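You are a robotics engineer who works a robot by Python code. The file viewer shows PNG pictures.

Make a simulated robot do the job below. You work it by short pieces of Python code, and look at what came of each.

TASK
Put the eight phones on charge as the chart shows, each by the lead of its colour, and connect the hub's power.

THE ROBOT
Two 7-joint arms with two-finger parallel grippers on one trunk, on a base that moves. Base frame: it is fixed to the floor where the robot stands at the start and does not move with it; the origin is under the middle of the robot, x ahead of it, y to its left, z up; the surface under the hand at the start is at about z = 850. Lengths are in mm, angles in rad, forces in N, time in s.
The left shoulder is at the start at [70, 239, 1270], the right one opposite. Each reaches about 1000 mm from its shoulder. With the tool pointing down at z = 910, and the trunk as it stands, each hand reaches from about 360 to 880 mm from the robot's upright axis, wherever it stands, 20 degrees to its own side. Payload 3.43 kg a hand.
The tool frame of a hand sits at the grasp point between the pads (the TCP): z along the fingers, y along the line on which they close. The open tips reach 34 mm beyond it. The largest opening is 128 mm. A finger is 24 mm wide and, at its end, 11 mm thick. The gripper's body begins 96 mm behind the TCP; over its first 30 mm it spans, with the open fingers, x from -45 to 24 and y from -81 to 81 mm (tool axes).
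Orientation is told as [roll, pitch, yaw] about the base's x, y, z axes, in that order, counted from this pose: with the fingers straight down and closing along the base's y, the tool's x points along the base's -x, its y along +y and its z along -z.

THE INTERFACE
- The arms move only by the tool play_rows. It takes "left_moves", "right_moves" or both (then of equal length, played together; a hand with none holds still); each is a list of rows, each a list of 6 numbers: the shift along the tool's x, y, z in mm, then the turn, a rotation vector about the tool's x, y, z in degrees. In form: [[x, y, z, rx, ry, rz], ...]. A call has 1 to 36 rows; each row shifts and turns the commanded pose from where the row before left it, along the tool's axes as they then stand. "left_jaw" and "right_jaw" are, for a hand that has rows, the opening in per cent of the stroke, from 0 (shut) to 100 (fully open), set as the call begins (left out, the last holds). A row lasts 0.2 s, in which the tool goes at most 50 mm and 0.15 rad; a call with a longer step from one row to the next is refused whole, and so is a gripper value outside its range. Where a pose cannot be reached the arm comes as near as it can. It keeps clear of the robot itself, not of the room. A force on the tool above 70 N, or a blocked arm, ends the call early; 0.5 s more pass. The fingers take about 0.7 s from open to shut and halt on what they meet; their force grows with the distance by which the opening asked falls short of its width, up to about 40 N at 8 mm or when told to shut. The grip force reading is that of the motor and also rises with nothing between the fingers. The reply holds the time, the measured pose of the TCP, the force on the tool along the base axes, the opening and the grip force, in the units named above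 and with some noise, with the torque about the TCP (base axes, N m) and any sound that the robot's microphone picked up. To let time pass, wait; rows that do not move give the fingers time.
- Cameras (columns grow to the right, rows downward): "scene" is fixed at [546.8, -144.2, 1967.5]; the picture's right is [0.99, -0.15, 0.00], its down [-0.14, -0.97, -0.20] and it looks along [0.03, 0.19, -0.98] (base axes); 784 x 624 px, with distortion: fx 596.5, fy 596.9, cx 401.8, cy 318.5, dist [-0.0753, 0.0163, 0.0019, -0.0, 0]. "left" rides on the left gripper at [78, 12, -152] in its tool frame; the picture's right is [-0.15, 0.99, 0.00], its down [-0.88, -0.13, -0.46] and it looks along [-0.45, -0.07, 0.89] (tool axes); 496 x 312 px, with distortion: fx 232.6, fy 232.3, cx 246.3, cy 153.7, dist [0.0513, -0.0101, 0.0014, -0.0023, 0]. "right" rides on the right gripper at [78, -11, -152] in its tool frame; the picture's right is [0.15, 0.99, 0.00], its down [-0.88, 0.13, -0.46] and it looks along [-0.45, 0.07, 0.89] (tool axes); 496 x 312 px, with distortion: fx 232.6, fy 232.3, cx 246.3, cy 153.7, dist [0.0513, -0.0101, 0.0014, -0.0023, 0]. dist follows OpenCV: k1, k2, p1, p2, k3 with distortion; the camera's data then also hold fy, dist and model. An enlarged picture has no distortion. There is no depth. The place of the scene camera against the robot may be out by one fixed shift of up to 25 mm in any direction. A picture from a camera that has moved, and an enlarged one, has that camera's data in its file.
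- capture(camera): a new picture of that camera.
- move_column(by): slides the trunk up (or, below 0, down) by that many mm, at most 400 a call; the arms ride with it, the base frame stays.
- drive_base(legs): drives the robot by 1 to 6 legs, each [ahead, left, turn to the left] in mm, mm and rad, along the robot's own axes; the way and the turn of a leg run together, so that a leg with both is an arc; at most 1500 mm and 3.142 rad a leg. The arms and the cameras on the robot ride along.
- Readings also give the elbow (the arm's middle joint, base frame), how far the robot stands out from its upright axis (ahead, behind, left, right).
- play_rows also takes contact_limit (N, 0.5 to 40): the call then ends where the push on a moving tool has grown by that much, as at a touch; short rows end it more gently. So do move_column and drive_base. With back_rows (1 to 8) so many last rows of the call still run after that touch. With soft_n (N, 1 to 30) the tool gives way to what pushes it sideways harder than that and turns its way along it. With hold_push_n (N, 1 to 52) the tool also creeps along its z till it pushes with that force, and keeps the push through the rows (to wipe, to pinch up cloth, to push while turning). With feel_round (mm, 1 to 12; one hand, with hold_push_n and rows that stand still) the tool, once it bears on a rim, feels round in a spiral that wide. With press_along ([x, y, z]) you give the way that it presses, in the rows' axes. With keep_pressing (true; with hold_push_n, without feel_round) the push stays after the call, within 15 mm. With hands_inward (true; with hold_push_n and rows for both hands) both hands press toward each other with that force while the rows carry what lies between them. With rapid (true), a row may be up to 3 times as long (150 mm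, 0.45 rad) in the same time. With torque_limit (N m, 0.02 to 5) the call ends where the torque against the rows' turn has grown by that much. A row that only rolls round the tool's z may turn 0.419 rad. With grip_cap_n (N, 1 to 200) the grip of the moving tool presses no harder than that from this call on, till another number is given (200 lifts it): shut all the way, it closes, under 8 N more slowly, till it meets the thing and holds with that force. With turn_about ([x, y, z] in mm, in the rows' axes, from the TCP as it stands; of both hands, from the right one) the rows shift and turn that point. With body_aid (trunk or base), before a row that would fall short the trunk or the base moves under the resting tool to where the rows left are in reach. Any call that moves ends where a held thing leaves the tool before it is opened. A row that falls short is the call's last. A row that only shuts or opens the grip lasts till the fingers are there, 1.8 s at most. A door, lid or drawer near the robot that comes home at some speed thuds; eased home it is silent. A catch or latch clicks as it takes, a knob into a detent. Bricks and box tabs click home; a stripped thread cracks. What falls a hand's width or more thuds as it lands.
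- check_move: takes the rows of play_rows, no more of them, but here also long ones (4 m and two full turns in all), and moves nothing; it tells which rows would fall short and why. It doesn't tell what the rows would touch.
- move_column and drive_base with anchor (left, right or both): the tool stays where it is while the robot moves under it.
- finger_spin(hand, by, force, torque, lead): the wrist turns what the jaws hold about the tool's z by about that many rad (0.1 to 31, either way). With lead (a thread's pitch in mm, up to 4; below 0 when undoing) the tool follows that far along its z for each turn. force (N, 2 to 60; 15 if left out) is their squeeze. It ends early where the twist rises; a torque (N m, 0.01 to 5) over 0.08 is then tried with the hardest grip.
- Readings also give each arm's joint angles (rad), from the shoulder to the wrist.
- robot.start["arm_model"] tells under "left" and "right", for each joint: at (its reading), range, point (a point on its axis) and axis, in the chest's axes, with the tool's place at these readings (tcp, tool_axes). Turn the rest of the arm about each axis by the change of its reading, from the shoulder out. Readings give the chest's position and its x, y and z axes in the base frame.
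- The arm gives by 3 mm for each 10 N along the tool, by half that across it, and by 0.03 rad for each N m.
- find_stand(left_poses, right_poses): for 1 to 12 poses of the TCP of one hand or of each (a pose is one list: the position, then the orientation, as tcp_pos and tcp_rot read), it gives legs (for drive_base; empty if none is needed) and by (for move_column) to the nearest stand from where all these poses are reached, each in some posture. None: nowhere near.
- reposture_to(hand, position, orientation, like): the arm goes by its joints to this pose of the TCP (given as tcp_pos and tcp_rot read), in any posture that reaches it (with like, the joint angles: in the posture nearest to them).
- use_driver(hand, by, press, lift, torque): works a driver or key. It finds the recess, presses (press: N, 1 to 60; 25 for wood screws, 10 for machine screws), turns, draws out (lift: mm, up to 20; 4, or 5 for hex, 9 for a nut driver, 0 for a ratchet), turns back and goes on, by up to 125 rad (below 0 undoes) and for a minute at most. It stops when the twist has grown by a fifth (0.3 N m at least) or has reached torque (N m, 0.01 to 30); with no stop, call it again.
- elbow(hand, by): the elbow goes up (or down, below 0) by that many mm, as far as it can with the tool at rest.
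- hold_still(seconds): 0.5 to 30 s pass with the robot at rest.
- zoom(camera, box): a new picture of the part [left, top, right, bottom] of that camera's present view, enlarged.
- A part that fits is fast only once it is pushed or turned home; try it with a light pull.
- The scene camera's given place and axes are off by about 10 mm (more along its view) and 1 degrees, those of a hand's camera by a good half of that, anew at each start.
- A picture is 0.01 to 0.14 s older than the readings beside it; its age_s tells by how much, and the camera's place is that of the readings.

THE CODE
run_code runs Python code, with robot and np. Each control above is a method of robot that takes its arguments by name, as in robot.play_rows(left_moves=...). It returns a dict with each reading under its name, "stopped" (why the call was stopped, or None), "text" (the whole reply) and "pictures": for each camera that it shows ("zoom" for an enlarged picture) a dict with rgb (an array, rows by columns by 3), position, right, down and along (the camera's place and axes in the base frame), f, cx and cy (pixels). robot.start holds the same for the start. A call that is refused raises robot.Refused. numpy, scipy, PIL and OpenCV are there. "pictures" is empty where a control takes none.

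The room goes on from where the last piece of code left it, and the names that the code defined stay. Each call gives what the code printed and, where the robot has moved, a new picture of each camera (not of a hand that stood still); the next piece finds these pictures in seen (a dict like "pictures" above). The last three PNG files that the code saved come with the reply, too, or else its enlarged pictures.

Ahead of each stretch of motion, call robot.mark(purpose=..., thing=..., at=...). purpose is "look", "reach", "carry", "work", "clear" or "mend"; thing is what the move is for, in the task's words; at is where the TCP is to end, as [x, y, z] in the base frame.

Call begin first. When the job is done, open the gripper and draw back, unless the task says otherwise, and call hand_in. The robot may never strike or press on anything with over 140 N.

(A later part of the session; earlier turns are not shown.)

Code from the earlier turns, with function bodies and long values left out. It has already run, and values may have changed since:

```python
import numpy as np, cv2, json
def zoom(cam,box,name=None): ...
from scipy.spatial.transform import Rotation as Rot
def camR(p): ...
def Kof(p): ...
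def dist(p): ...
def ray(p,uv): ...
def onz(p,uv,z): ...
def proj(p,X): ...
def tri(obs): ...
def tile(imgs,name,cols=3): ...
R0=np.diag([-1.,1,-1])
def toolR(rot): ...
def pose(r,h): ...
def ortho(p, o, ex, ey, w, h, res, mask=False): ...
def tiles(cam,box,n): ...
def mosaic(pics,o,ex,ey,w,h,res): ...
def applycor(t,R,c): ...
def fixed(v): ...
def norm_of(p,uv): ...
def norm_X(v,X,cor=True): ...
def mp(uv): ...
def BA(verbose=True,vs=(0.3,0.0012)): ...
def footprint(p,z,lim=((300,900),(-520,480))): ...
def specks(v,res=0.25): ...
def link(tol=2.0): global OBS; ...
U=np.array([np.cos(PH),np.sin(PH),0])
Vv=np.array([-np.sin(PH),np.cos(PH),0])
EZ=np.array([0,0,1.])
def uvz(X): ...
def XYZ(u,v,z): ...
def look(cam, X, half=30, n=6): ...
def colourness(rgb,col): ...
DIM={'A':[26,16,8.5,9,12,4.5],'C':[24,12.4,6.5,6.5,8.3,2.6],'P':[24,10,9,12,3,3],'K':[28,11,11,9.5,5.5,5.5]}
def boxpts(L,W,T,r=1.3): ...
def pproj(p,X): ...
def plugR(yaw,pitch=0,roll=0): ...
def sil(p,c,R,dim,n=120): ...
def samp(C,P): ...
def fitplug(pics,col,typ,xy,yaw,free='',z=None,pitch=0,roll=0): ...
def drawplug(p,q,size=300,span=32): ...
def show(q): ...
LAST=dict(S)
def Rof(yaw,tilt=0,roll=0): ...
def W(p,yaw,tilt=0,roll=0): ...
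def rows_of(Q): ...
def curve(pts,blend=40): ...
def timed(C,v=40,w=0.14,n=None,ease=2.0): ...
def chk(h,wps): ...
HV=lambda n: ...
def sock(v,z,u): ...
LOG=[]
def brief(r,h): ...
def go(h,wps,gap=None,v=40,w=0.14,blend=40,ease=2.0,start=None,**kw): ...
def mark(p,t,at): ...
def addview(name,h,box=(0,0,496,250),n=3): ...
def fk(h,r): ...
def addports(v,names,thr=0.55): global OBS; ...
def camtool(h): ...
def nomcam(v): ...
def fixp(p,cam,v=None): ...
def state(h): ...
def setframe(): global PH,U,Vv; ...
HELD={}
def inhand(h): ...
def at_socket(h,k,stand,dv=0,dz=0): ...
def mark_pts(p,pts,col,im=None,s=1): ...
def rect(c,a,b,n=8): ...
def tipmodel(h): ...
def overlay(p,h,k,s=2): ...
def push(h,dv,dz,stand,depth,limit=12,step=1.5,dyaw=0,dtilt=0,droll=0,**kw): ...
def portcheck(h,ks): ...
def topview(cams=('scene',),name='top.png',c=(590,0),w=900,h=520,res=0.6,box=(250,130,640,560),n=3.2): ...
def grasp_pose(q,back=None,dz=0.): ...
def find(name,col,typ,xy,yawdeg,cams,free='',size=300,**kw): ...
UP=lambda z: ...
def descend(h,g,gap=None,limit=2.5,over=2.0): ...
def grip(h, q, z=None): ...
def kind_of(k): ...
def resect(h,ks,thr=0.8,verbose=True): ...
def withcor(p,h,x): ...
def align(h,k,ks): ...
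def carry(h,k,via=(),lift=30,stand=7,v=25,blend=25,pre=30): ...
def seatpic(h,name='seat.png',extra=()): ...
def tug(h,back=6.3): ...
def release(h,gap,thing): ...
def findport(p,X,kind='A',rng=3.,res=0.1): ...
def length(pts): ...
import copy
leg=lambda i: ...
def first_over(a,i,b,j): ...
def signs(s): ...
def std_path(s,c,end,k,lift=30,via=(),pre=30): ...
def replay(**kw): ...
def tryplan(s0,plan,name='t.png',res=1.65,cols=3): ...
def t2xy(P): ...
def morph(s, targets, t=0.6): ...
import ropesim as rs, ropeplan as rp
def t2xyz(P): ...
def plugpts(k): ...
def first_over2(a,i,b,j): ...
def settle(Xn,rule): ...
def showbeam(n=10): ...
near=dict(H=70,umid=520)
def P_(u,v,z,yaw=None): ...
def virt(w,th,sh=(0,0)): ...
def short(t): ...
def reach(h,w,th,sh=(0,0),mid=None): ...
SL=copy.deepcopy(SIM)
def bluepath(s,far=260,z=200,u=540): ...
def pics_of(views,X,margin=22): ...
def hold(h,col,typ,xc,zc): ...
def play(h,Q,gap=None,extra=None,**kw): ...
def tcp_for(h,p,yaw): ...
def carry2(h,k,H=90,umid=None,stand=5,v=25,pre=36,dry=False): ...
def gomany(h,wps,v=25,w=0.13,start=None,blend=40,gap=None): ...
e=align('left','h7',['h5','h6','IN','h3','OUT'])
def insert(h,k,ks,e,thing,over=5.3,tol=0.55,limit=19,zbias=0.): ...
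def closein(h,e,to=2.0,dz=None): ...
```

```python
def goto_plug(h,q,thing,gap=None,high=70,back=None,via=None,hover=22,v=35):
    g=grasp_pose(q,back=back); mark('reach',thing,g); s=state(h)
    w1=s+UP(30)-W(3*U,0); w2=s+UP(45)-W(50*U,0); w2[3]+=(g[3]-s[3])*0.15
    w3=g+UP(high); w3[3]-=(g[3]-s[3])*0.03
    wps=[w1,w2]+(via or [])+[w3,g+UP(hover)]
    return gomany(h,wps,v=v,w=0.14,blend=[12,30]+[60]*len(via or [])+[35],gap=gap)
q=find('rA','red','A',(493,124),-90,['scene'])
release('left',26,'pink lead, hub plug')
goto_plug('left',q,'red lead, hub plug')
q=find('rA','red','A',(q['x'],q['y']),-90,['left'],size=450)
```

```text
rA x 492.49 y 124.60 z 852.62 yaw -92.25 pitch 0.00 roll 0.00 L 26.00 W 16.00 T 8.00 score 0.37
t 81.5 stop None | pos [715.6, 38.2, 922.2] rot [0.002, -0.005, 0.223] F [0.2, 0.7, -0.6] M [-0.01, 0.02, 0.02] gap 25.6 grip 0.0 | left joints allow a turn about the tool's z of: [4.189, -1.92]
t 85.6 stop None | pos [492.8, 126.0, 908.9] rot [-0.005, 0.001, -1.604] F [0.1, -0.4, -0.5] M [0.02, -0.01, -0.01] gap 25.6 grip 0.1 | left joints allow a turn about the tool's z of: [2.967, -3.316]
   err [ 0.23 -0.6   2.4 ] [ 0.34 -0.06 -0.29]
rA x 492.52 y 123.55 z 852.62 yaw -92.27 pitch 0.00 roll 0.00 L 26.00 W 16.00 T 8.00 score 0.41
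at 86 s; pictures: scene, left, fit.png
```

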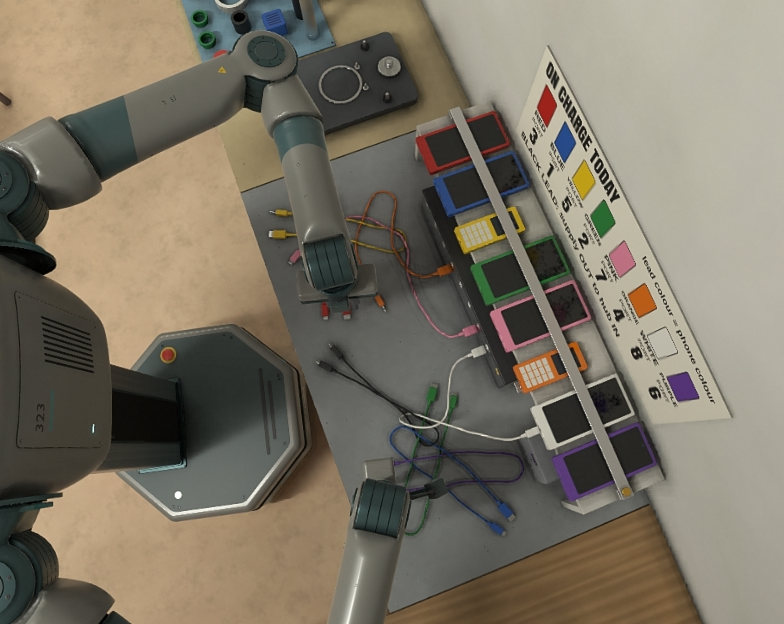

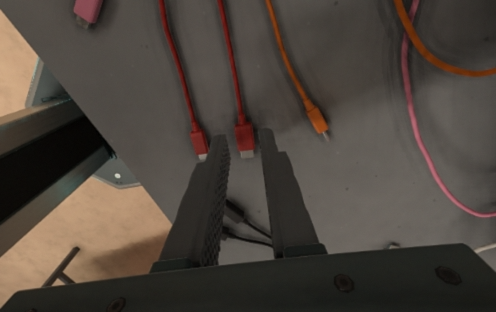

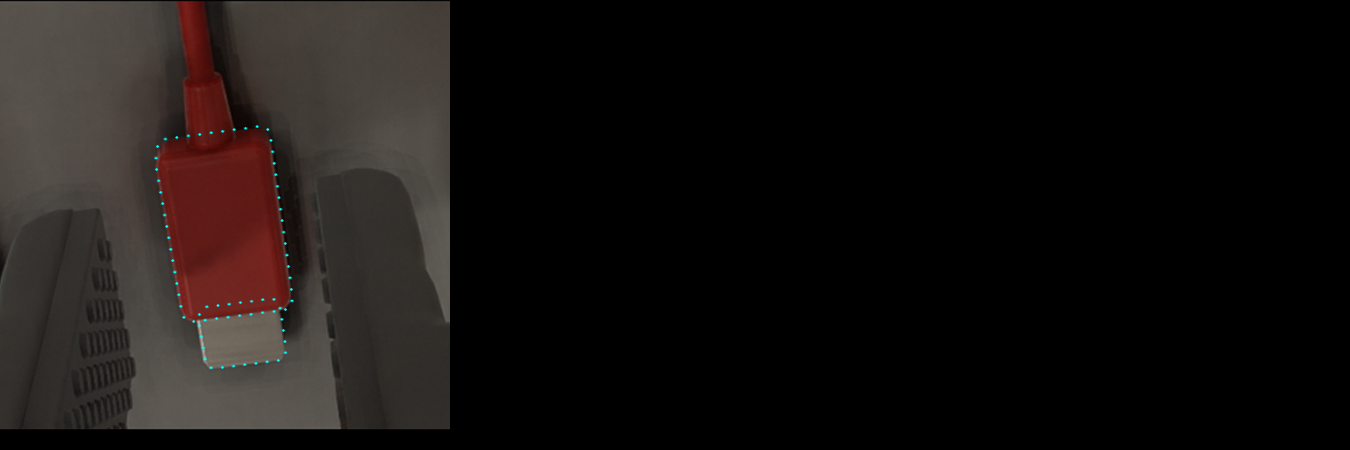

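```python
descend('left',grasp_pose(q),over=3.0)
grip('left',q)
if 13.5<LAST['left_finger_gap']<15.8:
    mark('carry','red lead to hub port 3',at_socket('left','h3',-9))
    r=carry2('left','h3',stand=6)
    e=align('left','h3',['h1','h2','h5','h6'])
```

```text
t 88.2 stop stopped in row 11 (left hand): the force on the tool changed by as much as was asked; the commanded pose now lies on the row's line, as far along as the tool got | pos [491.1, 124.8, 884.3] rot [0.0, -0.001, -1.613] F [-0.5, 0.2, 0.2] M [-0.01, 0.02, 0.04] gap 25.6 grip 0.1 | left joints allow a turn about the tool's z of: [2.967, -3.316] / stopped in row 11 (left hand): the force on the tool changed by as much as was asked; the commanded pose now lies on the row's line, as far along as the tool got
   err [-1.5  -0.75  2.5 ] [-0.15  0.06  0.  ]
before grip x 490.89 y 122.40 z 852.62 yaw -93.03 pitch 0.00 roll 0.00 L 26.00 W 16.00 T 8.00 score 0.33 in tool [-2.38 -0.11 31.68]
t 88.8 stop None | pos [491.2, 124.6, 884.4] rot [-0.001, -0.001, -1.613] F [-0.1, 0.0, -0.3] M [0.0, -0.01, -0.01] gap 14.4 grip 39.8 | left joints allow a turn about the tool's z of: [2.967, -3.316] / left_mean force: [-0.1, 0.36, -0.19]
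t 93.2 stop None | pos [663.3, 199.8, 923.4] rot [-0.005, -0.006, 0.223] F [1.0, -0.3, -0.3] M [0.0, 0.0, 0.04] gap 14.9 grip 39.7 | left joints allow a turn about the tool's z of: [4.189, -1.92]
   err [0.74 0.81 1.16] [-0.27  0.29 -0.29]
resect ['h1', 'h2', 'h5', 'h6'] shift [-1.17  0.71 -0.58] rot [-0.04  0.02  0.05] res 0.5411434820024376
tip-socket [-6.13  1.06  0.7 ] raw [-4.94  0.35  1.28] lift 39.0 yaw,tilt,roll err [-0.27  0.29 -0.29]
at 93 s; pictures: scene, left, fit.png, align.png
```

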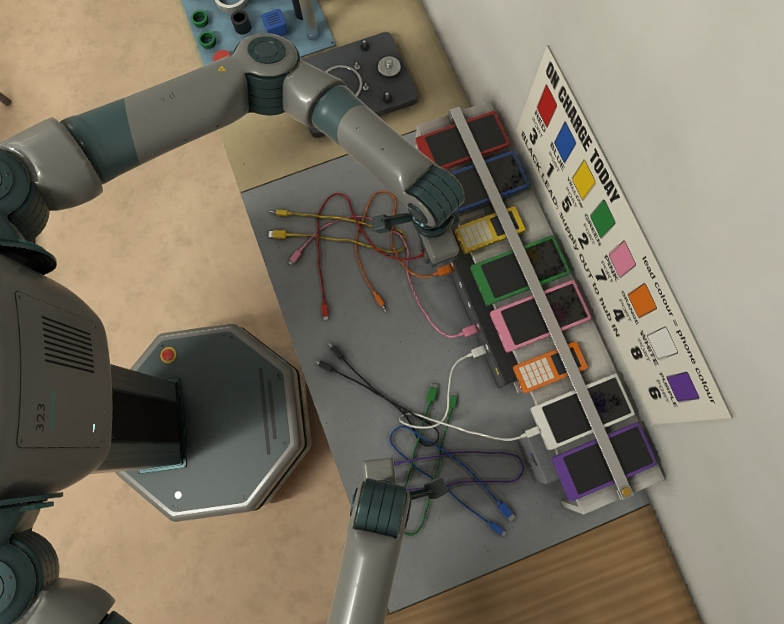

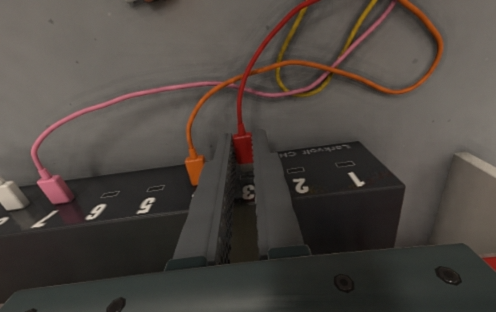

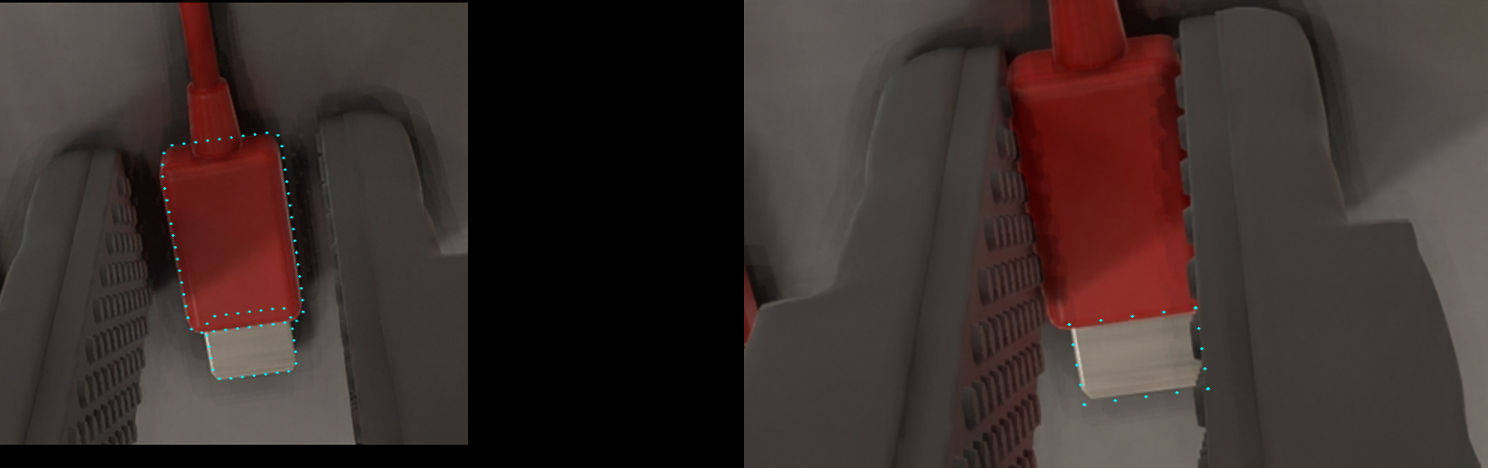

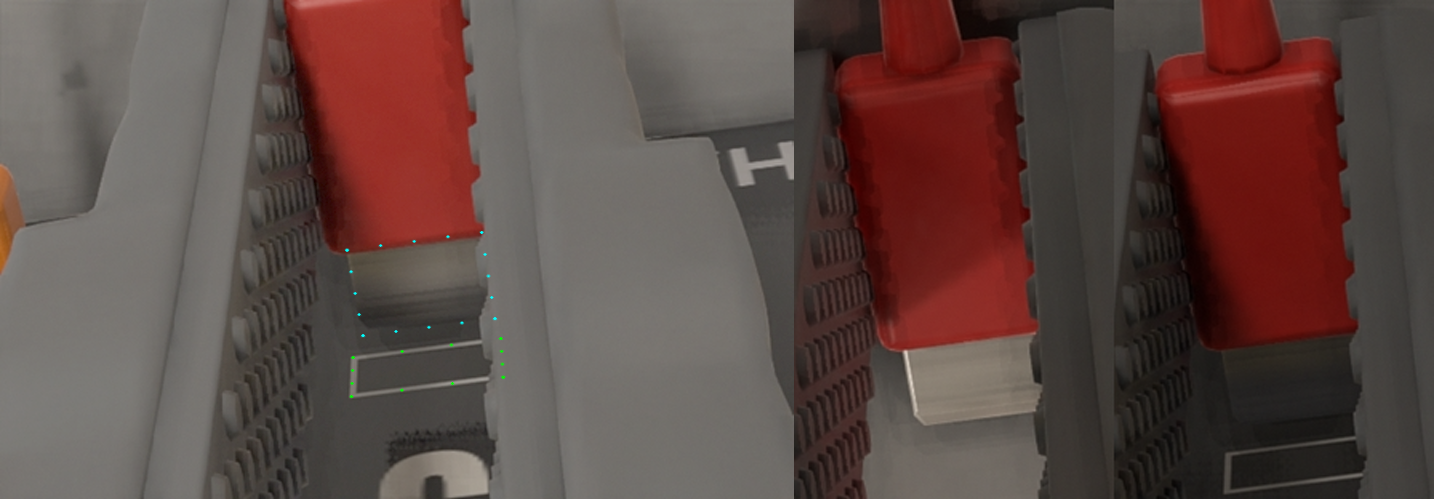

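```python
def tug_auto(h):
    F=-(np.array(LAST[h+'_force'])@U); back=float(np.clip((F+3.5)/2.1,4.5,8.0))
    f=tug(h,back); seatpic(h,extra=[HELD[h]['seat']]); return f
def ok(r): return r is not None and r['stopped'] is None and 'snap' in r['text']
r=insert('left','h3',['h1','h2','h5','h6'],e,'red lead into hub port 3',over=6)
if ok(r): tug_auto('left')
```

```text
t 94.9 stop None | pos [667.5, 198.7, 921.4] rot [-0.005, -0.006, 0.223] F [0.5, 0.1, -0.6] M [-0.01, 0.0, -0.01] gap 14.9 grip 40.5 | left joints allow a turn about the tool's z of: [4.014, -1.92]
   err [ 0.23 -0.93 -1.3 ] [0. 0. 0.]
resect ['h1', 'h2', 'h5', 'h6'] shift [-0.47  0.84  0.31] rot [-0.06 -0.02  0.02] res 0.4315269656542826
tip-socket [-1.57 -0.86 -0.41] raw [-1.1  -1.67 -0.72] lift 37.0 yaw,tilt,roll err [-0.27  0.29 -0.29]
t 98.0 stop None | pos [679.7, 201.0, 921.7] rot [0.002, 0.014, 0.226] F [-14.1, -0.8, 0.0] M [-0.07, 0.41, 0.0] gap 14.9 grip 40.2 | left joints allow a turn about the tool's z of: [4.014, -1.92] / heard: snap
   err [-3.74 -2.28 -0.11] [ 0.17 -1.15  0.4 ]
   moved [12.4  -0.51  0.3 ] F [-13.92   2.4    0.  ]
t 99.2 stop None | pos [678.3, 202.6, 921.2] rot [0.001, -0.006, 0.23] F [4.9, 0.3, -2.3] M [0.03, -0.09, 0.01] gap 14.8 grip 40.1 | left joints allow a turn about the tool's z of: [4.014, -1.92] / left_mean force: [3.2, 0.98, -2.44]
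   moved [-1.    1.87 -0.5 ] pull [ 3.34  0.23 -2.44]
at 99 s; pictures: scene, left, align.png, seat.png
```

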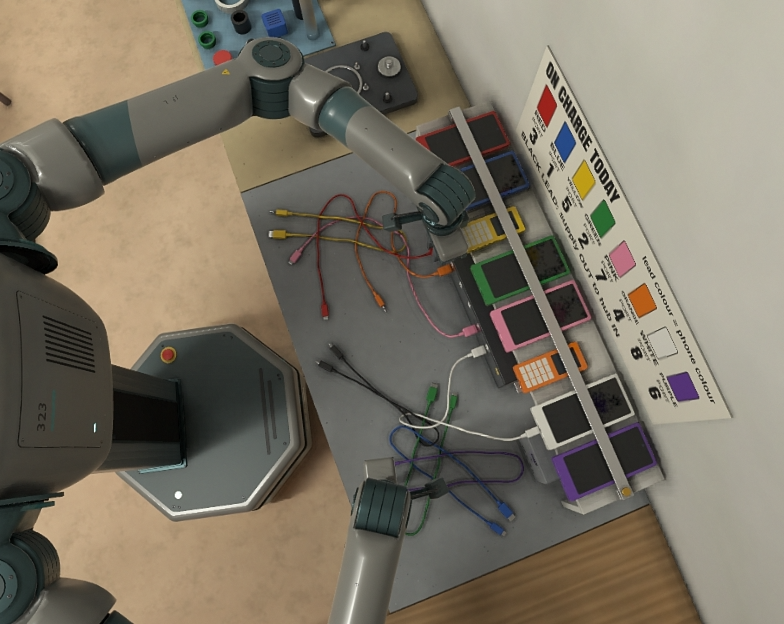

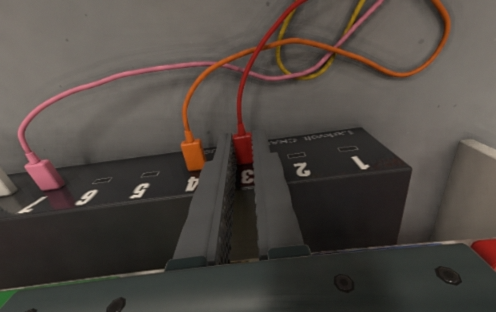

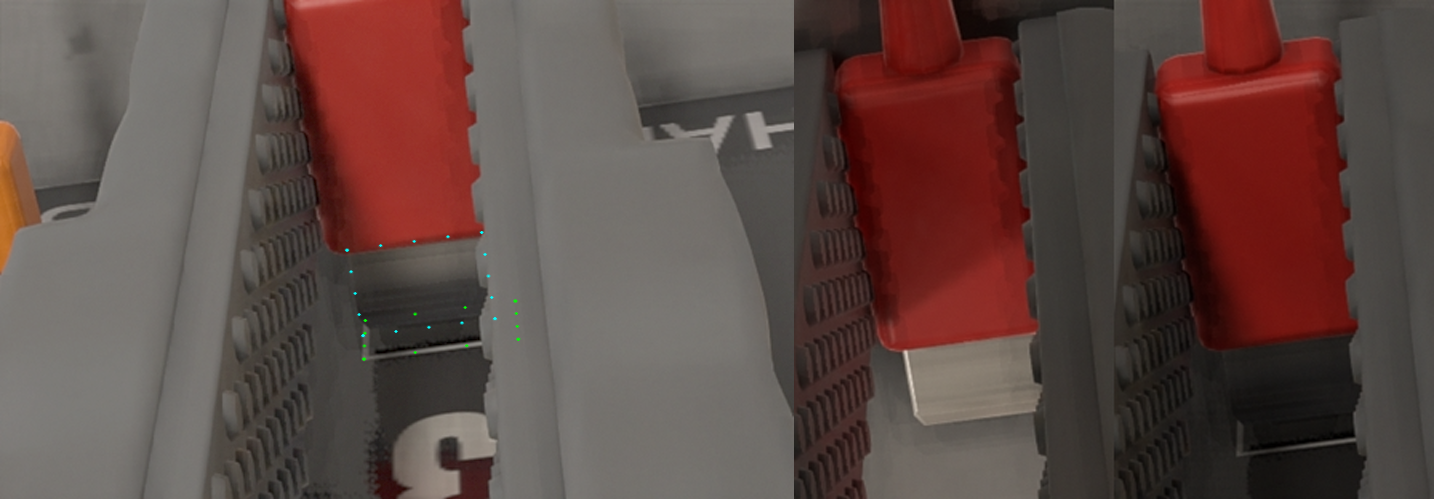

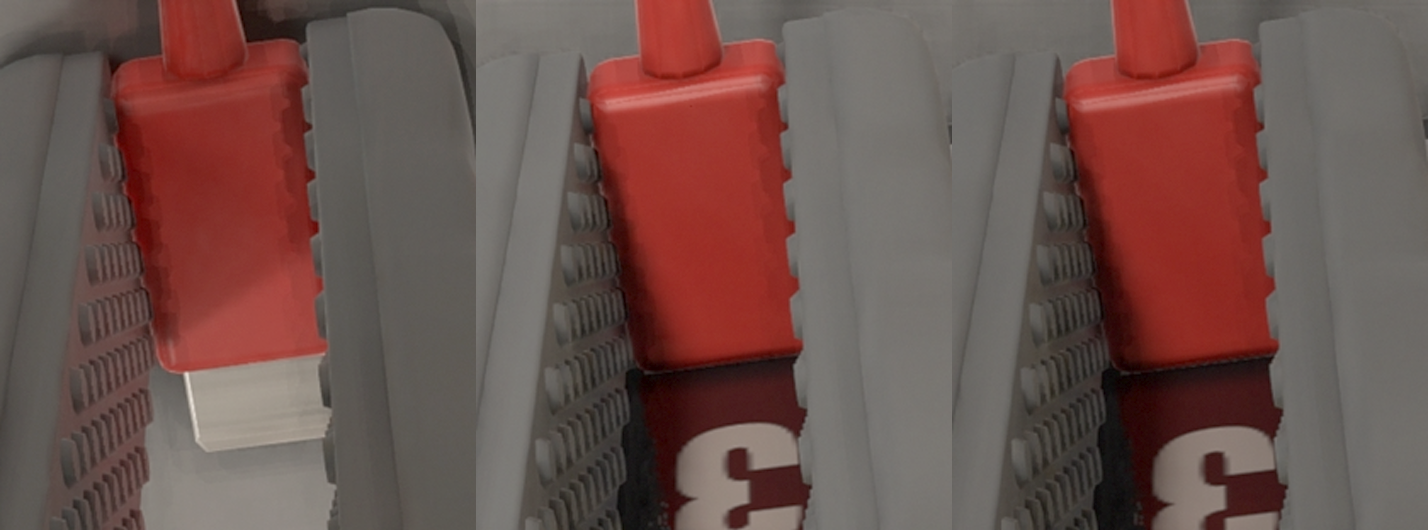

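```python
def gomany(h,wps,v=25,w=0.13,start=None,blend=40,gap=None,rest=2):
    C=curve([state(h) if start is None else start]+list(wps),blend); Q=timed(C,v,w)
    if len(Q)+rest>37: Q=timed(C,v*1.3,0.145)
    Q=np.vstack([Q]+[Q[-1]]*rest)
    if len(Q)>37 and len(Q)-rest<=37: Q=Q[:37]
    ck=robot.check_move(**{h+'_moves':rows_of(Q[np.unique(np.linspace(0,len(Q)-1,min(len(Q),37)).round().astype(int))])})['text']
    if 'every row' not in ck: print('NOT MOVED',ck); return None
    r=play(h,Q[:37],gap)
    if len(Q)>37 and r['stopped'] is None: r=play(h,Q[36:])
    return r
q=find('yA','yellow','A',(377,294),-188,['scene'])
release('left',26,'red lead, hub plug')
goto_plug('left',q,'yellow lead, hub plug')
q=find('yA','yellow','A',(q['x'],q['y']),np.degrees(q['yaw']),['left'],size=450)
```

```text
yA x 377.42 y 293.47 z 852.62 yaw -188.71 pitch 0.00 roll 0.00 L 26.00 W 16.00 T 8.00 score 0.42
t 100.4 stop None | pos [677.2, 201.7, 921.5] rot [0.001, -0.006, 0.232] F [0.6, -0.4, 0.4] M [-0.03, 0.02, -0.04] gap 25.7 grip 0.1 | left joints allow a turn about the tool's z of: [4.014, -1.92]
t 106.7 stop None | pos [380.2, 297.2, 907.0] rot [0.004, -0.003, 2.985] F [-0.1, 0.2, -0.3] M [0.01, 0.02, 0.01] gap 25.7 grip 0.0 | left joints allow a turn about the tool's z of: [1.047, -5.061] / left_mean force: [-0.15, -0.21, -0.73]
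   err [0.8  4.03 0.5 ] [-0.26  0.17  0.23]
yA x 376.98 y 294.75 z 852.62 yaw -189.33 pitch 0.00 roll 0.00 L 26.00 W 16.00 T 8.00 score 0.33
at 107 s; pictures: scene, left, fit.png
```

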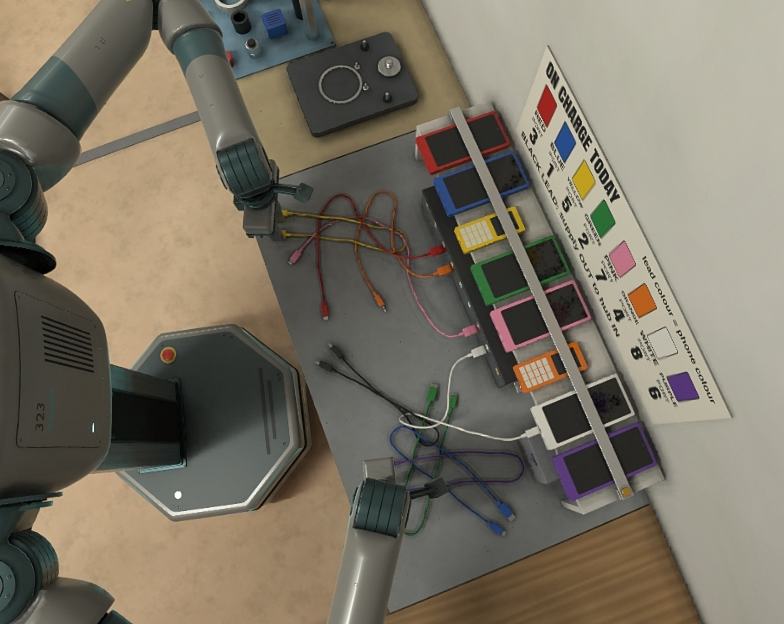

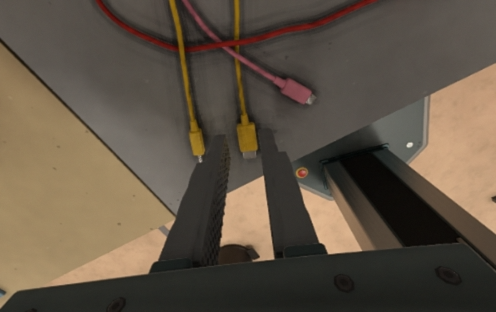

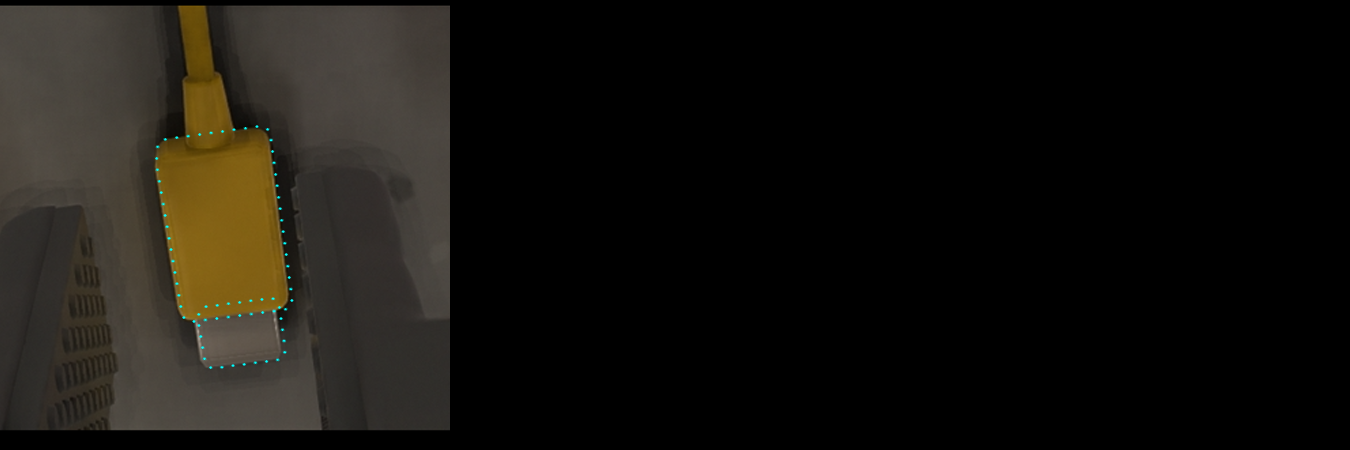

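```python
descend('left',grasp_pose(q),gap=30,over=3.0)
grip('left',q)
if 13.5<LAST['left_finger_gap']<15.8:
    mark('carry','yellow lead to hub port 5',at_socket('left','h5',-9))
    r=carry2('left','h5',stand=6)
    e=align('left','h5',['h1','h2','h6','IN'])
```

```text
t 109.7 stop stopped in row 11 (left hand): the force on the tool changed by as much as was asked; the commanded pose now lies on the row's line, as far along as the tool got | pos [378.8, 293.2, 884.3] rot [0.006, -0.003, 2.985] F [0.7, -0.1, -0.3] M [0.02, -0.01, 0.03] gap 29.8 grip 0.2 | left joints allow a turn about the tool's z of: [1.047, -5.061] / stopped in row 11 (left hand): the force on the tool changed by as much as was asked; the commanded pose now lies on the row's line, as far along as the tool got
   err [-0.15 -1.22  2.5 ] [0.36 0.17 0.34]
before grip x 377.09 y 293.71 z 852.62 yaw -189.95 pitch 0.00 roll 0.00 L 26.00 W 16.00 T 8.00 score 0.32 in tool [-1.67 -0.43 31.68]
t 110.5 stop None | pos [378.6, 291.7, 883.7] rot [0.0, 0.0, 2.979] F [-0.2, 0.1, 0.8] M [-0.03, -0.01, 0.03] gap 14.6 grip 39.7 | left joints allow a turn about the tool's z of: [1.047, -5.061] / left_mean force: [0.01, -0.03, 0.02]
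t 117.4 stop None | pos [679.8, 113.6, 924.4] rot [0.007, -0.012, 0.221] F [-0.6, -0.1, -0.4] M [0.03, 0.02, -0.04] gap 14.7 grip 39.7 | left joints allow a turn about the tool's z of: [4.189, -1.92] / left_mean force: [0.1, -0.01, -0.1]
   err [-2.43 -3.81  2.17] [-0.39  0.69  0.4 ]
resect ['h1', 'h2', 'IN'] shift [-0.12  0.59 -0.77] rot [-0.04  0.01  0.04] res 0.352423143156192
tip-socket [-8.99 -2.51  1.68] raw [-8.85 -3.11  2.46] lift 40.69999999999993 yaw,tilt,roll err [-0.39  0.69  0.4 ]
at 117 s; pictures: scene, left, fit.png, align.png
```

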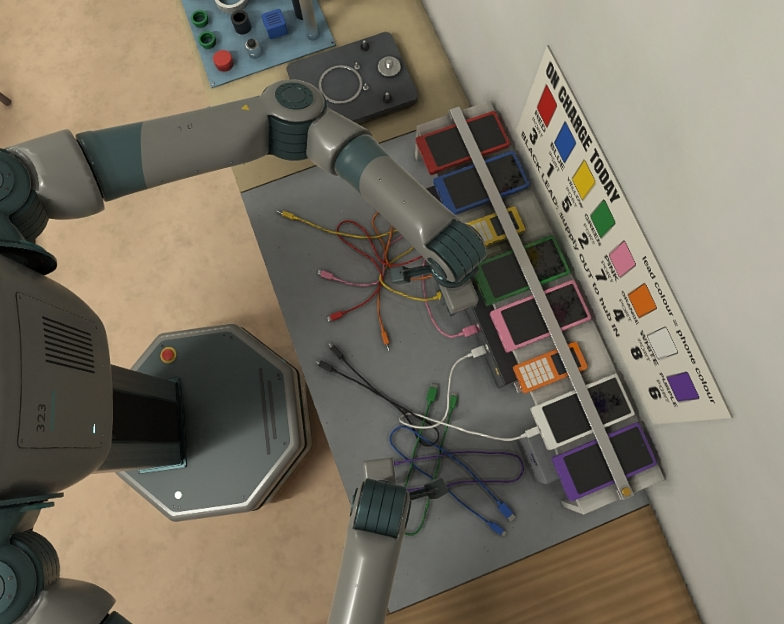

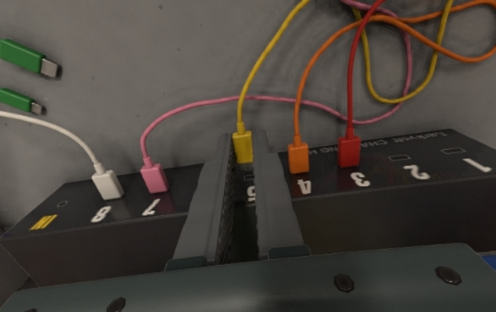

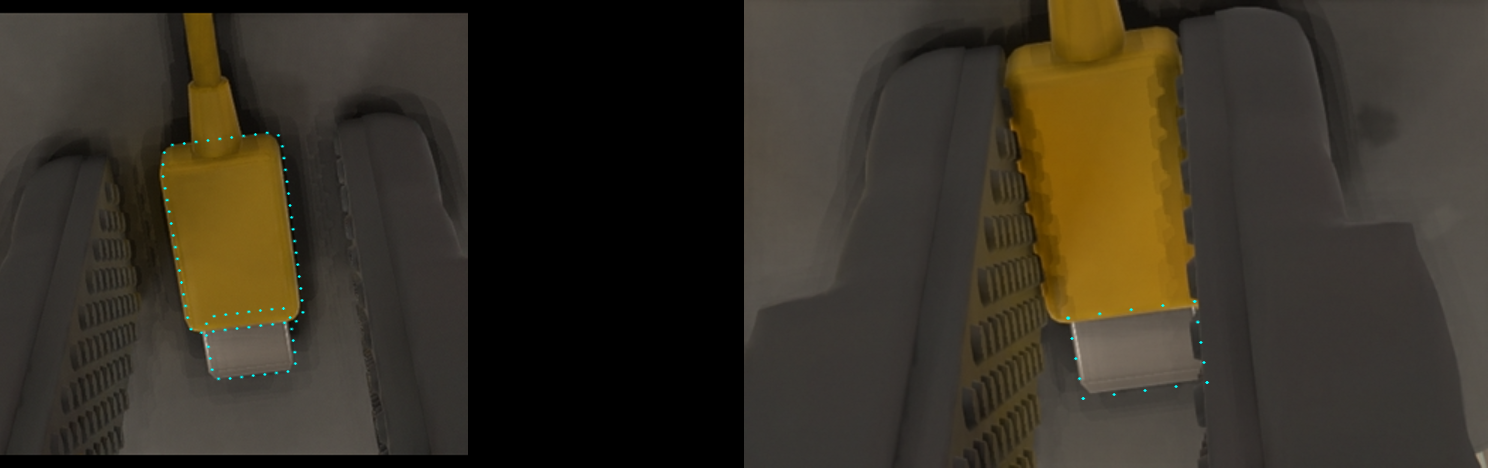

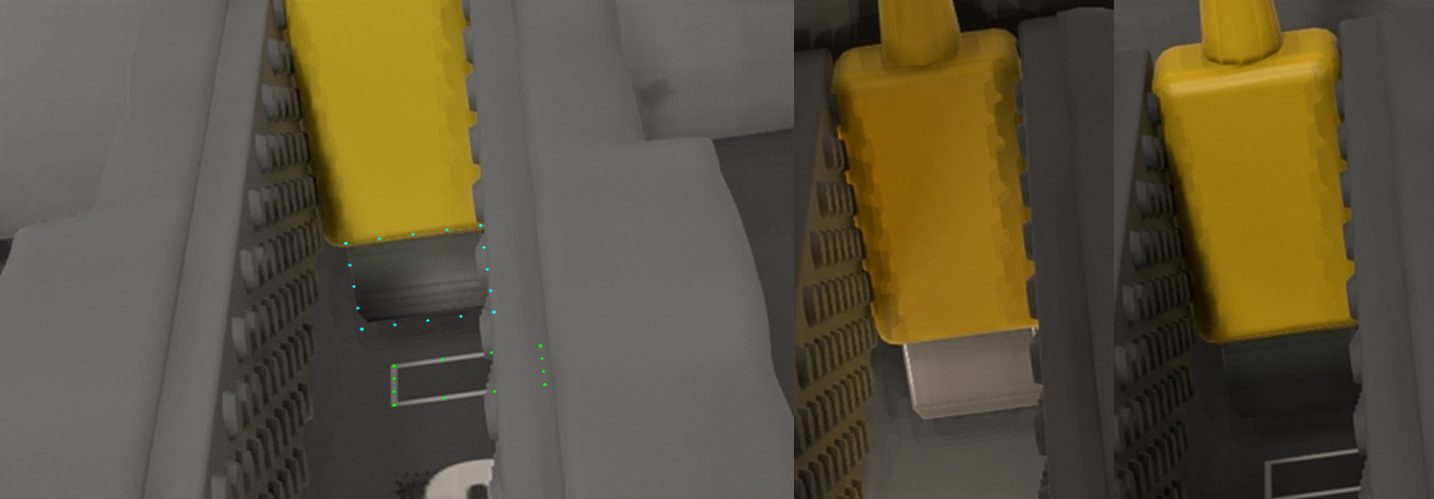

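```python
def cmdR(h):
    R=R0.copy()
    for hh,rows,gap,kw,r in LOG:
        if hh==h:
            for row in rows: R=R@Rot.from_rotvec(np.radians(row[3:])).as_matrix()
        elif hh=='turn': R=Rot.from_euler('z',rows).as_matrix()@R
    return R
def cstate(h,pos=None):
    e=Rot.from_matrix(cmdR(h)@R0).as_euler('xyz'); s=state(h)
    y=e[2]+2*np.pi*np.round((s[3]-e[2])/(2*np.pi)); return np.r_[s[:3] if pos is None else pos[:3],y,-e[1],e[0]]
for h in('left','right'): print(h,np.degrees(cstate(h)[3:]),np.degrees(state(h)[3:]))
r=insert('left','h5',['h1','h2','h6','IN'],e,'yellow lead into hub port 5',over=6)
if ok(r): tug_auto('left')
```

```text
left [12.73  0.46  0.28] [12.66  0.69  0.4 ]
right [-180.91    0.03    0.08] [-181.01    0.34    0.29]
t 118.3 stop None | pos [685.2, 117.0, 920.4] rot [0.007, -0.011, 0.219] F [0.5, -0.5, -0.4] M [-0.02, 0.0, 0.01] gap 14.7 grip 40.3 | left joints allow a turn about the tool's z of: [4.189, -2.094]
   err [-0.55 -0.56 -2.32] [-0.11 -0.06  0.  ]
resect ['h1', 'h2', 'IN'] shift [0.29 0.86 0.46] rot [-0.06 -0.03  0.11] res 0.22315306797715564
tip-socket [-2.56 -0.19 -1.1 ] raw [-2.85 -1.06 -1.57] lift 36.69999999999993 yaw,tilt,roll err [-0.5   0.63  0.4 ]
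t 121.5 stop None | pos [698.6, 119.9, 921.7] rot [0.013, 0.011, 0.221] F [-13.9, -0.5, -1.7] M [0.01, 0.46, 0.08] gap 14.7 grip 39.4 | left joints allow a turn about the tool's z of: [4.014, -2.094] / heard: snap
   err [-3.66 -1.25  0.2 ] [ 0.11 -1.26  0.34]
   moved [13.71 -0.2   1.3 ] F [-13.65   2.65  -1.7 ]
t 122.7 stop None | pos [697.9, 119.4, 920.0] rot [0.009, -0.009, 0.223] F [3.4, 2.7, -1.2] M [0.04, -0.04, 0.06] gap 14.7 grip 40.4 | left joints allow a turn about the tool's z of: [4.189, -2.094] / left_mean force: [2.83, 1.77, -0.84]
   moved [-0.79 -0.33 -1.7 ] pull [ 3.16  1.09 -0.84]
at 123 s; pictures: scene, left, align.png, seat.png
```

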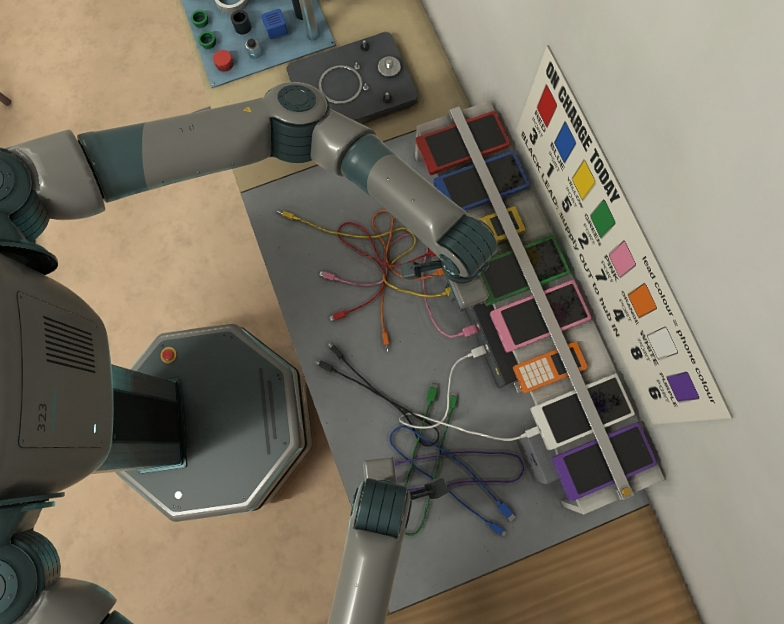

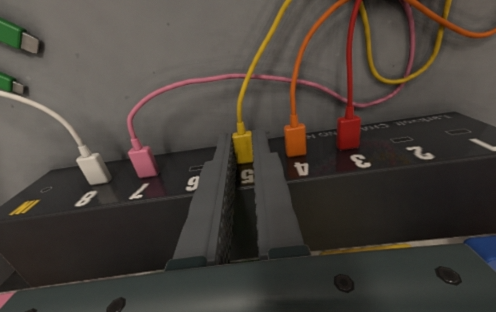

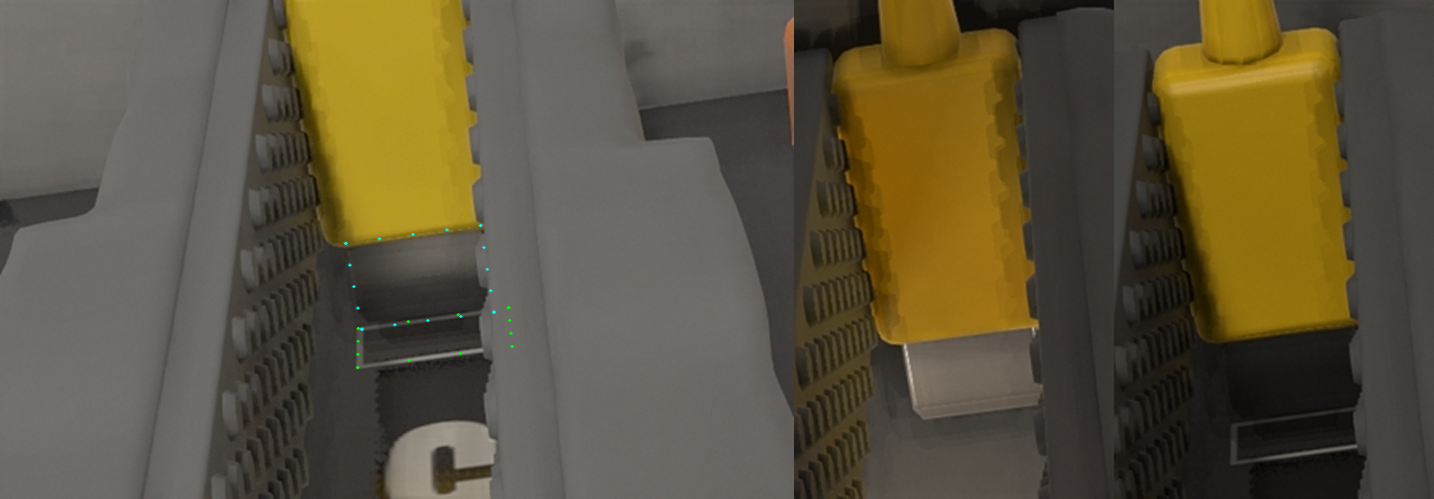

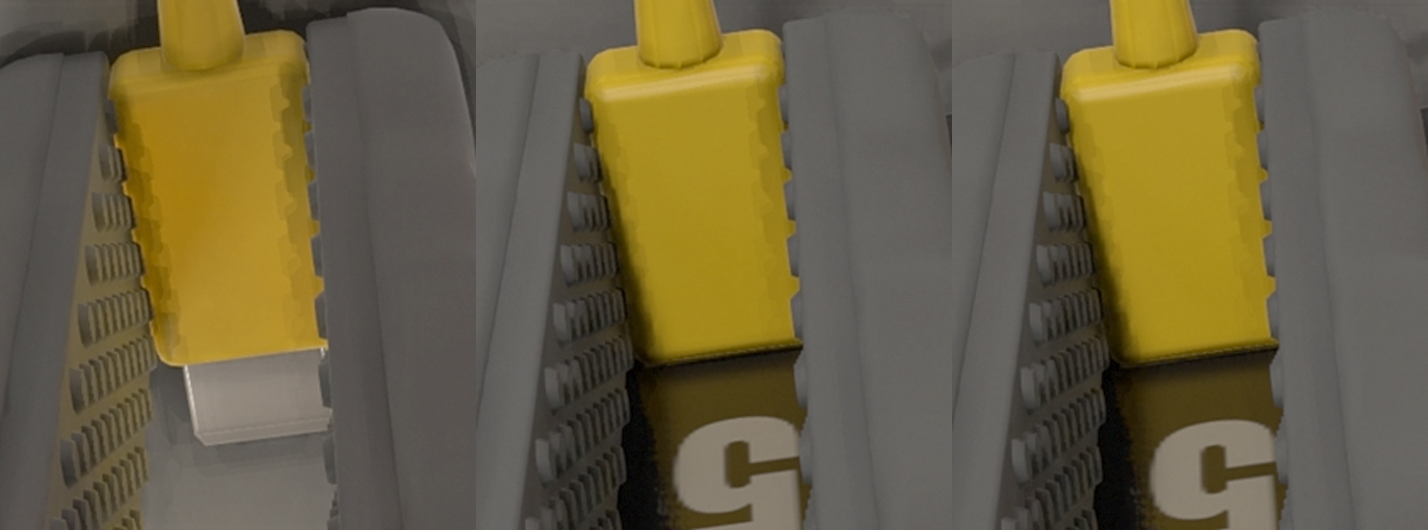

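```python
ims=[]
for order in ('gpb','pgb'):
  for EI,mu,muc in ((17000,1.0,0.25),(9000,1.0,0.4)):
    s=copy.deepcopy(SL); s.EI=EI; s.mu=mu; s.muc=muc
    for o in order:
        r=rp.do(s,'blue',0,path=bluepath(s)) if o=='b' else rp.do(s,'purple',0,**near) if o=='p' else rp.do(s,'green',0,H=70)
        print(order,rp.fmt(r)); ims.append(s.draw(1.0,order+' '+o)[:400,230:730])
    print('   ',[(c,e,s.status(c,e)[3]) for c in ('green','purple','blue','black') for e in (0,1) if (c,e) not in s.fix])
tile(ims,'t.png',3)
```

```text
gpb greenA->h2 at [630. -69.   4.] yaw 76 pit 0 cov [] block [] T 70/28
gpb purpleA->h6 at [ 551. -215.    4.] yaw -138 pit 0 cov [] block [] T 37/20
gpb blueA->h1 at [ 731. -289.    4.] yaw -56 pit 0 cov [] block [] T 74/20
    [('green', 1, ['white']), ('purple', 1, []), ('blue', 1, ['green', 'purple']), ('black', 0, []), ('black', 1, [])]
gpb greenA->h2 at [630. -69.   4.] yaw 76 pit 0 cov [] block [] T 79/29
gpb purpleA->h6 at [ 544. -222.    4.] yaw -144 pit 0 cov [] block [] T 39/17
gpb blueA->h1 at [ 731. -290.    4.] yaw -56 pit 0 cov [] block [] T 74/18
    [('green', 1, ['white']), ('purple', 1, []), ('blue', 1, ['black', 'green']), ('black', 0, []), ('black', 1, [])]
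pgb purpleA->h6 at [ 518. -232.    4.] yaw 179 pit 0 cov [] block [] T 38/20
pgb greenA->h2 at [631. -67.   4.] yaw 80 pit 0 cov [] block [] T 42/19
pgb blueA->h1 at [ 733. -294.    4.] yaw -56 pit 0 cov [] block [] T 76/18
    [('green', 1, ['white']), ('purple', 1, []), ('blue', 1, ['green']), ('black', 0, []), ('black', 1, [])]
pgb purpleA->h6 at [ 518. -232.    4.] yaw 179 pit 0 cov [] block [] T 40/21
pgb greenA->h2 at [630. -70.   4.] yaw 76 pit 0 cov [] block [] T 51/22
pgb blueA->h1 at [ 733. -292.    4.] yaw -56 pit 0 cov [] block [] T 81/17
    [('green', 1, ['white']), ('purple', 1, []), ('blue', 1, ['black', 'green']), ('black', 0, []), ('black', 1, [])]
at 123 s; pictures: t.png
```

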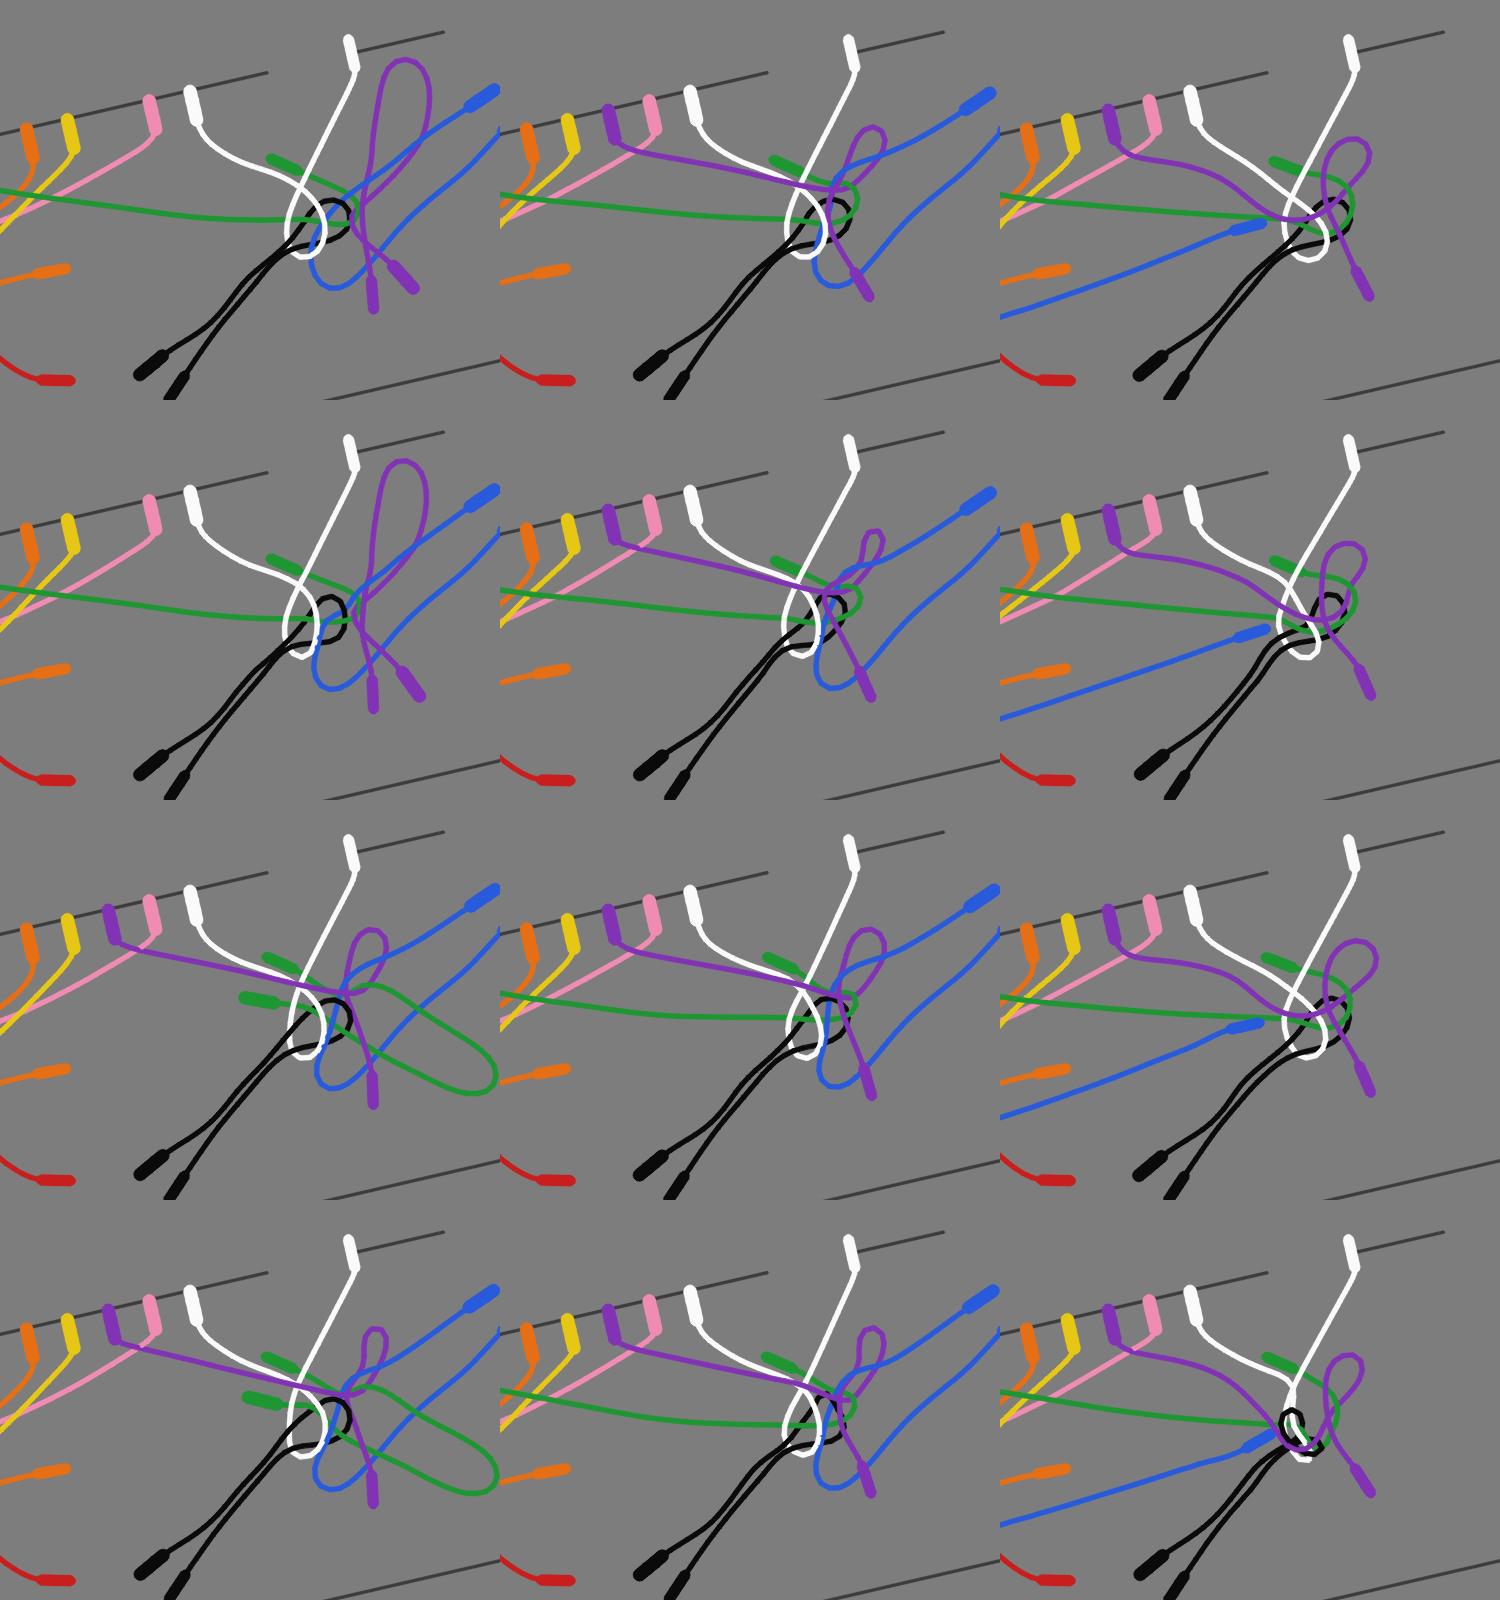

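```python
topview(c=(560,150),w=620,h=460,res=0.5,box=(250,150,520,420))
```

```text
at 123 s; pictures: top.png
```

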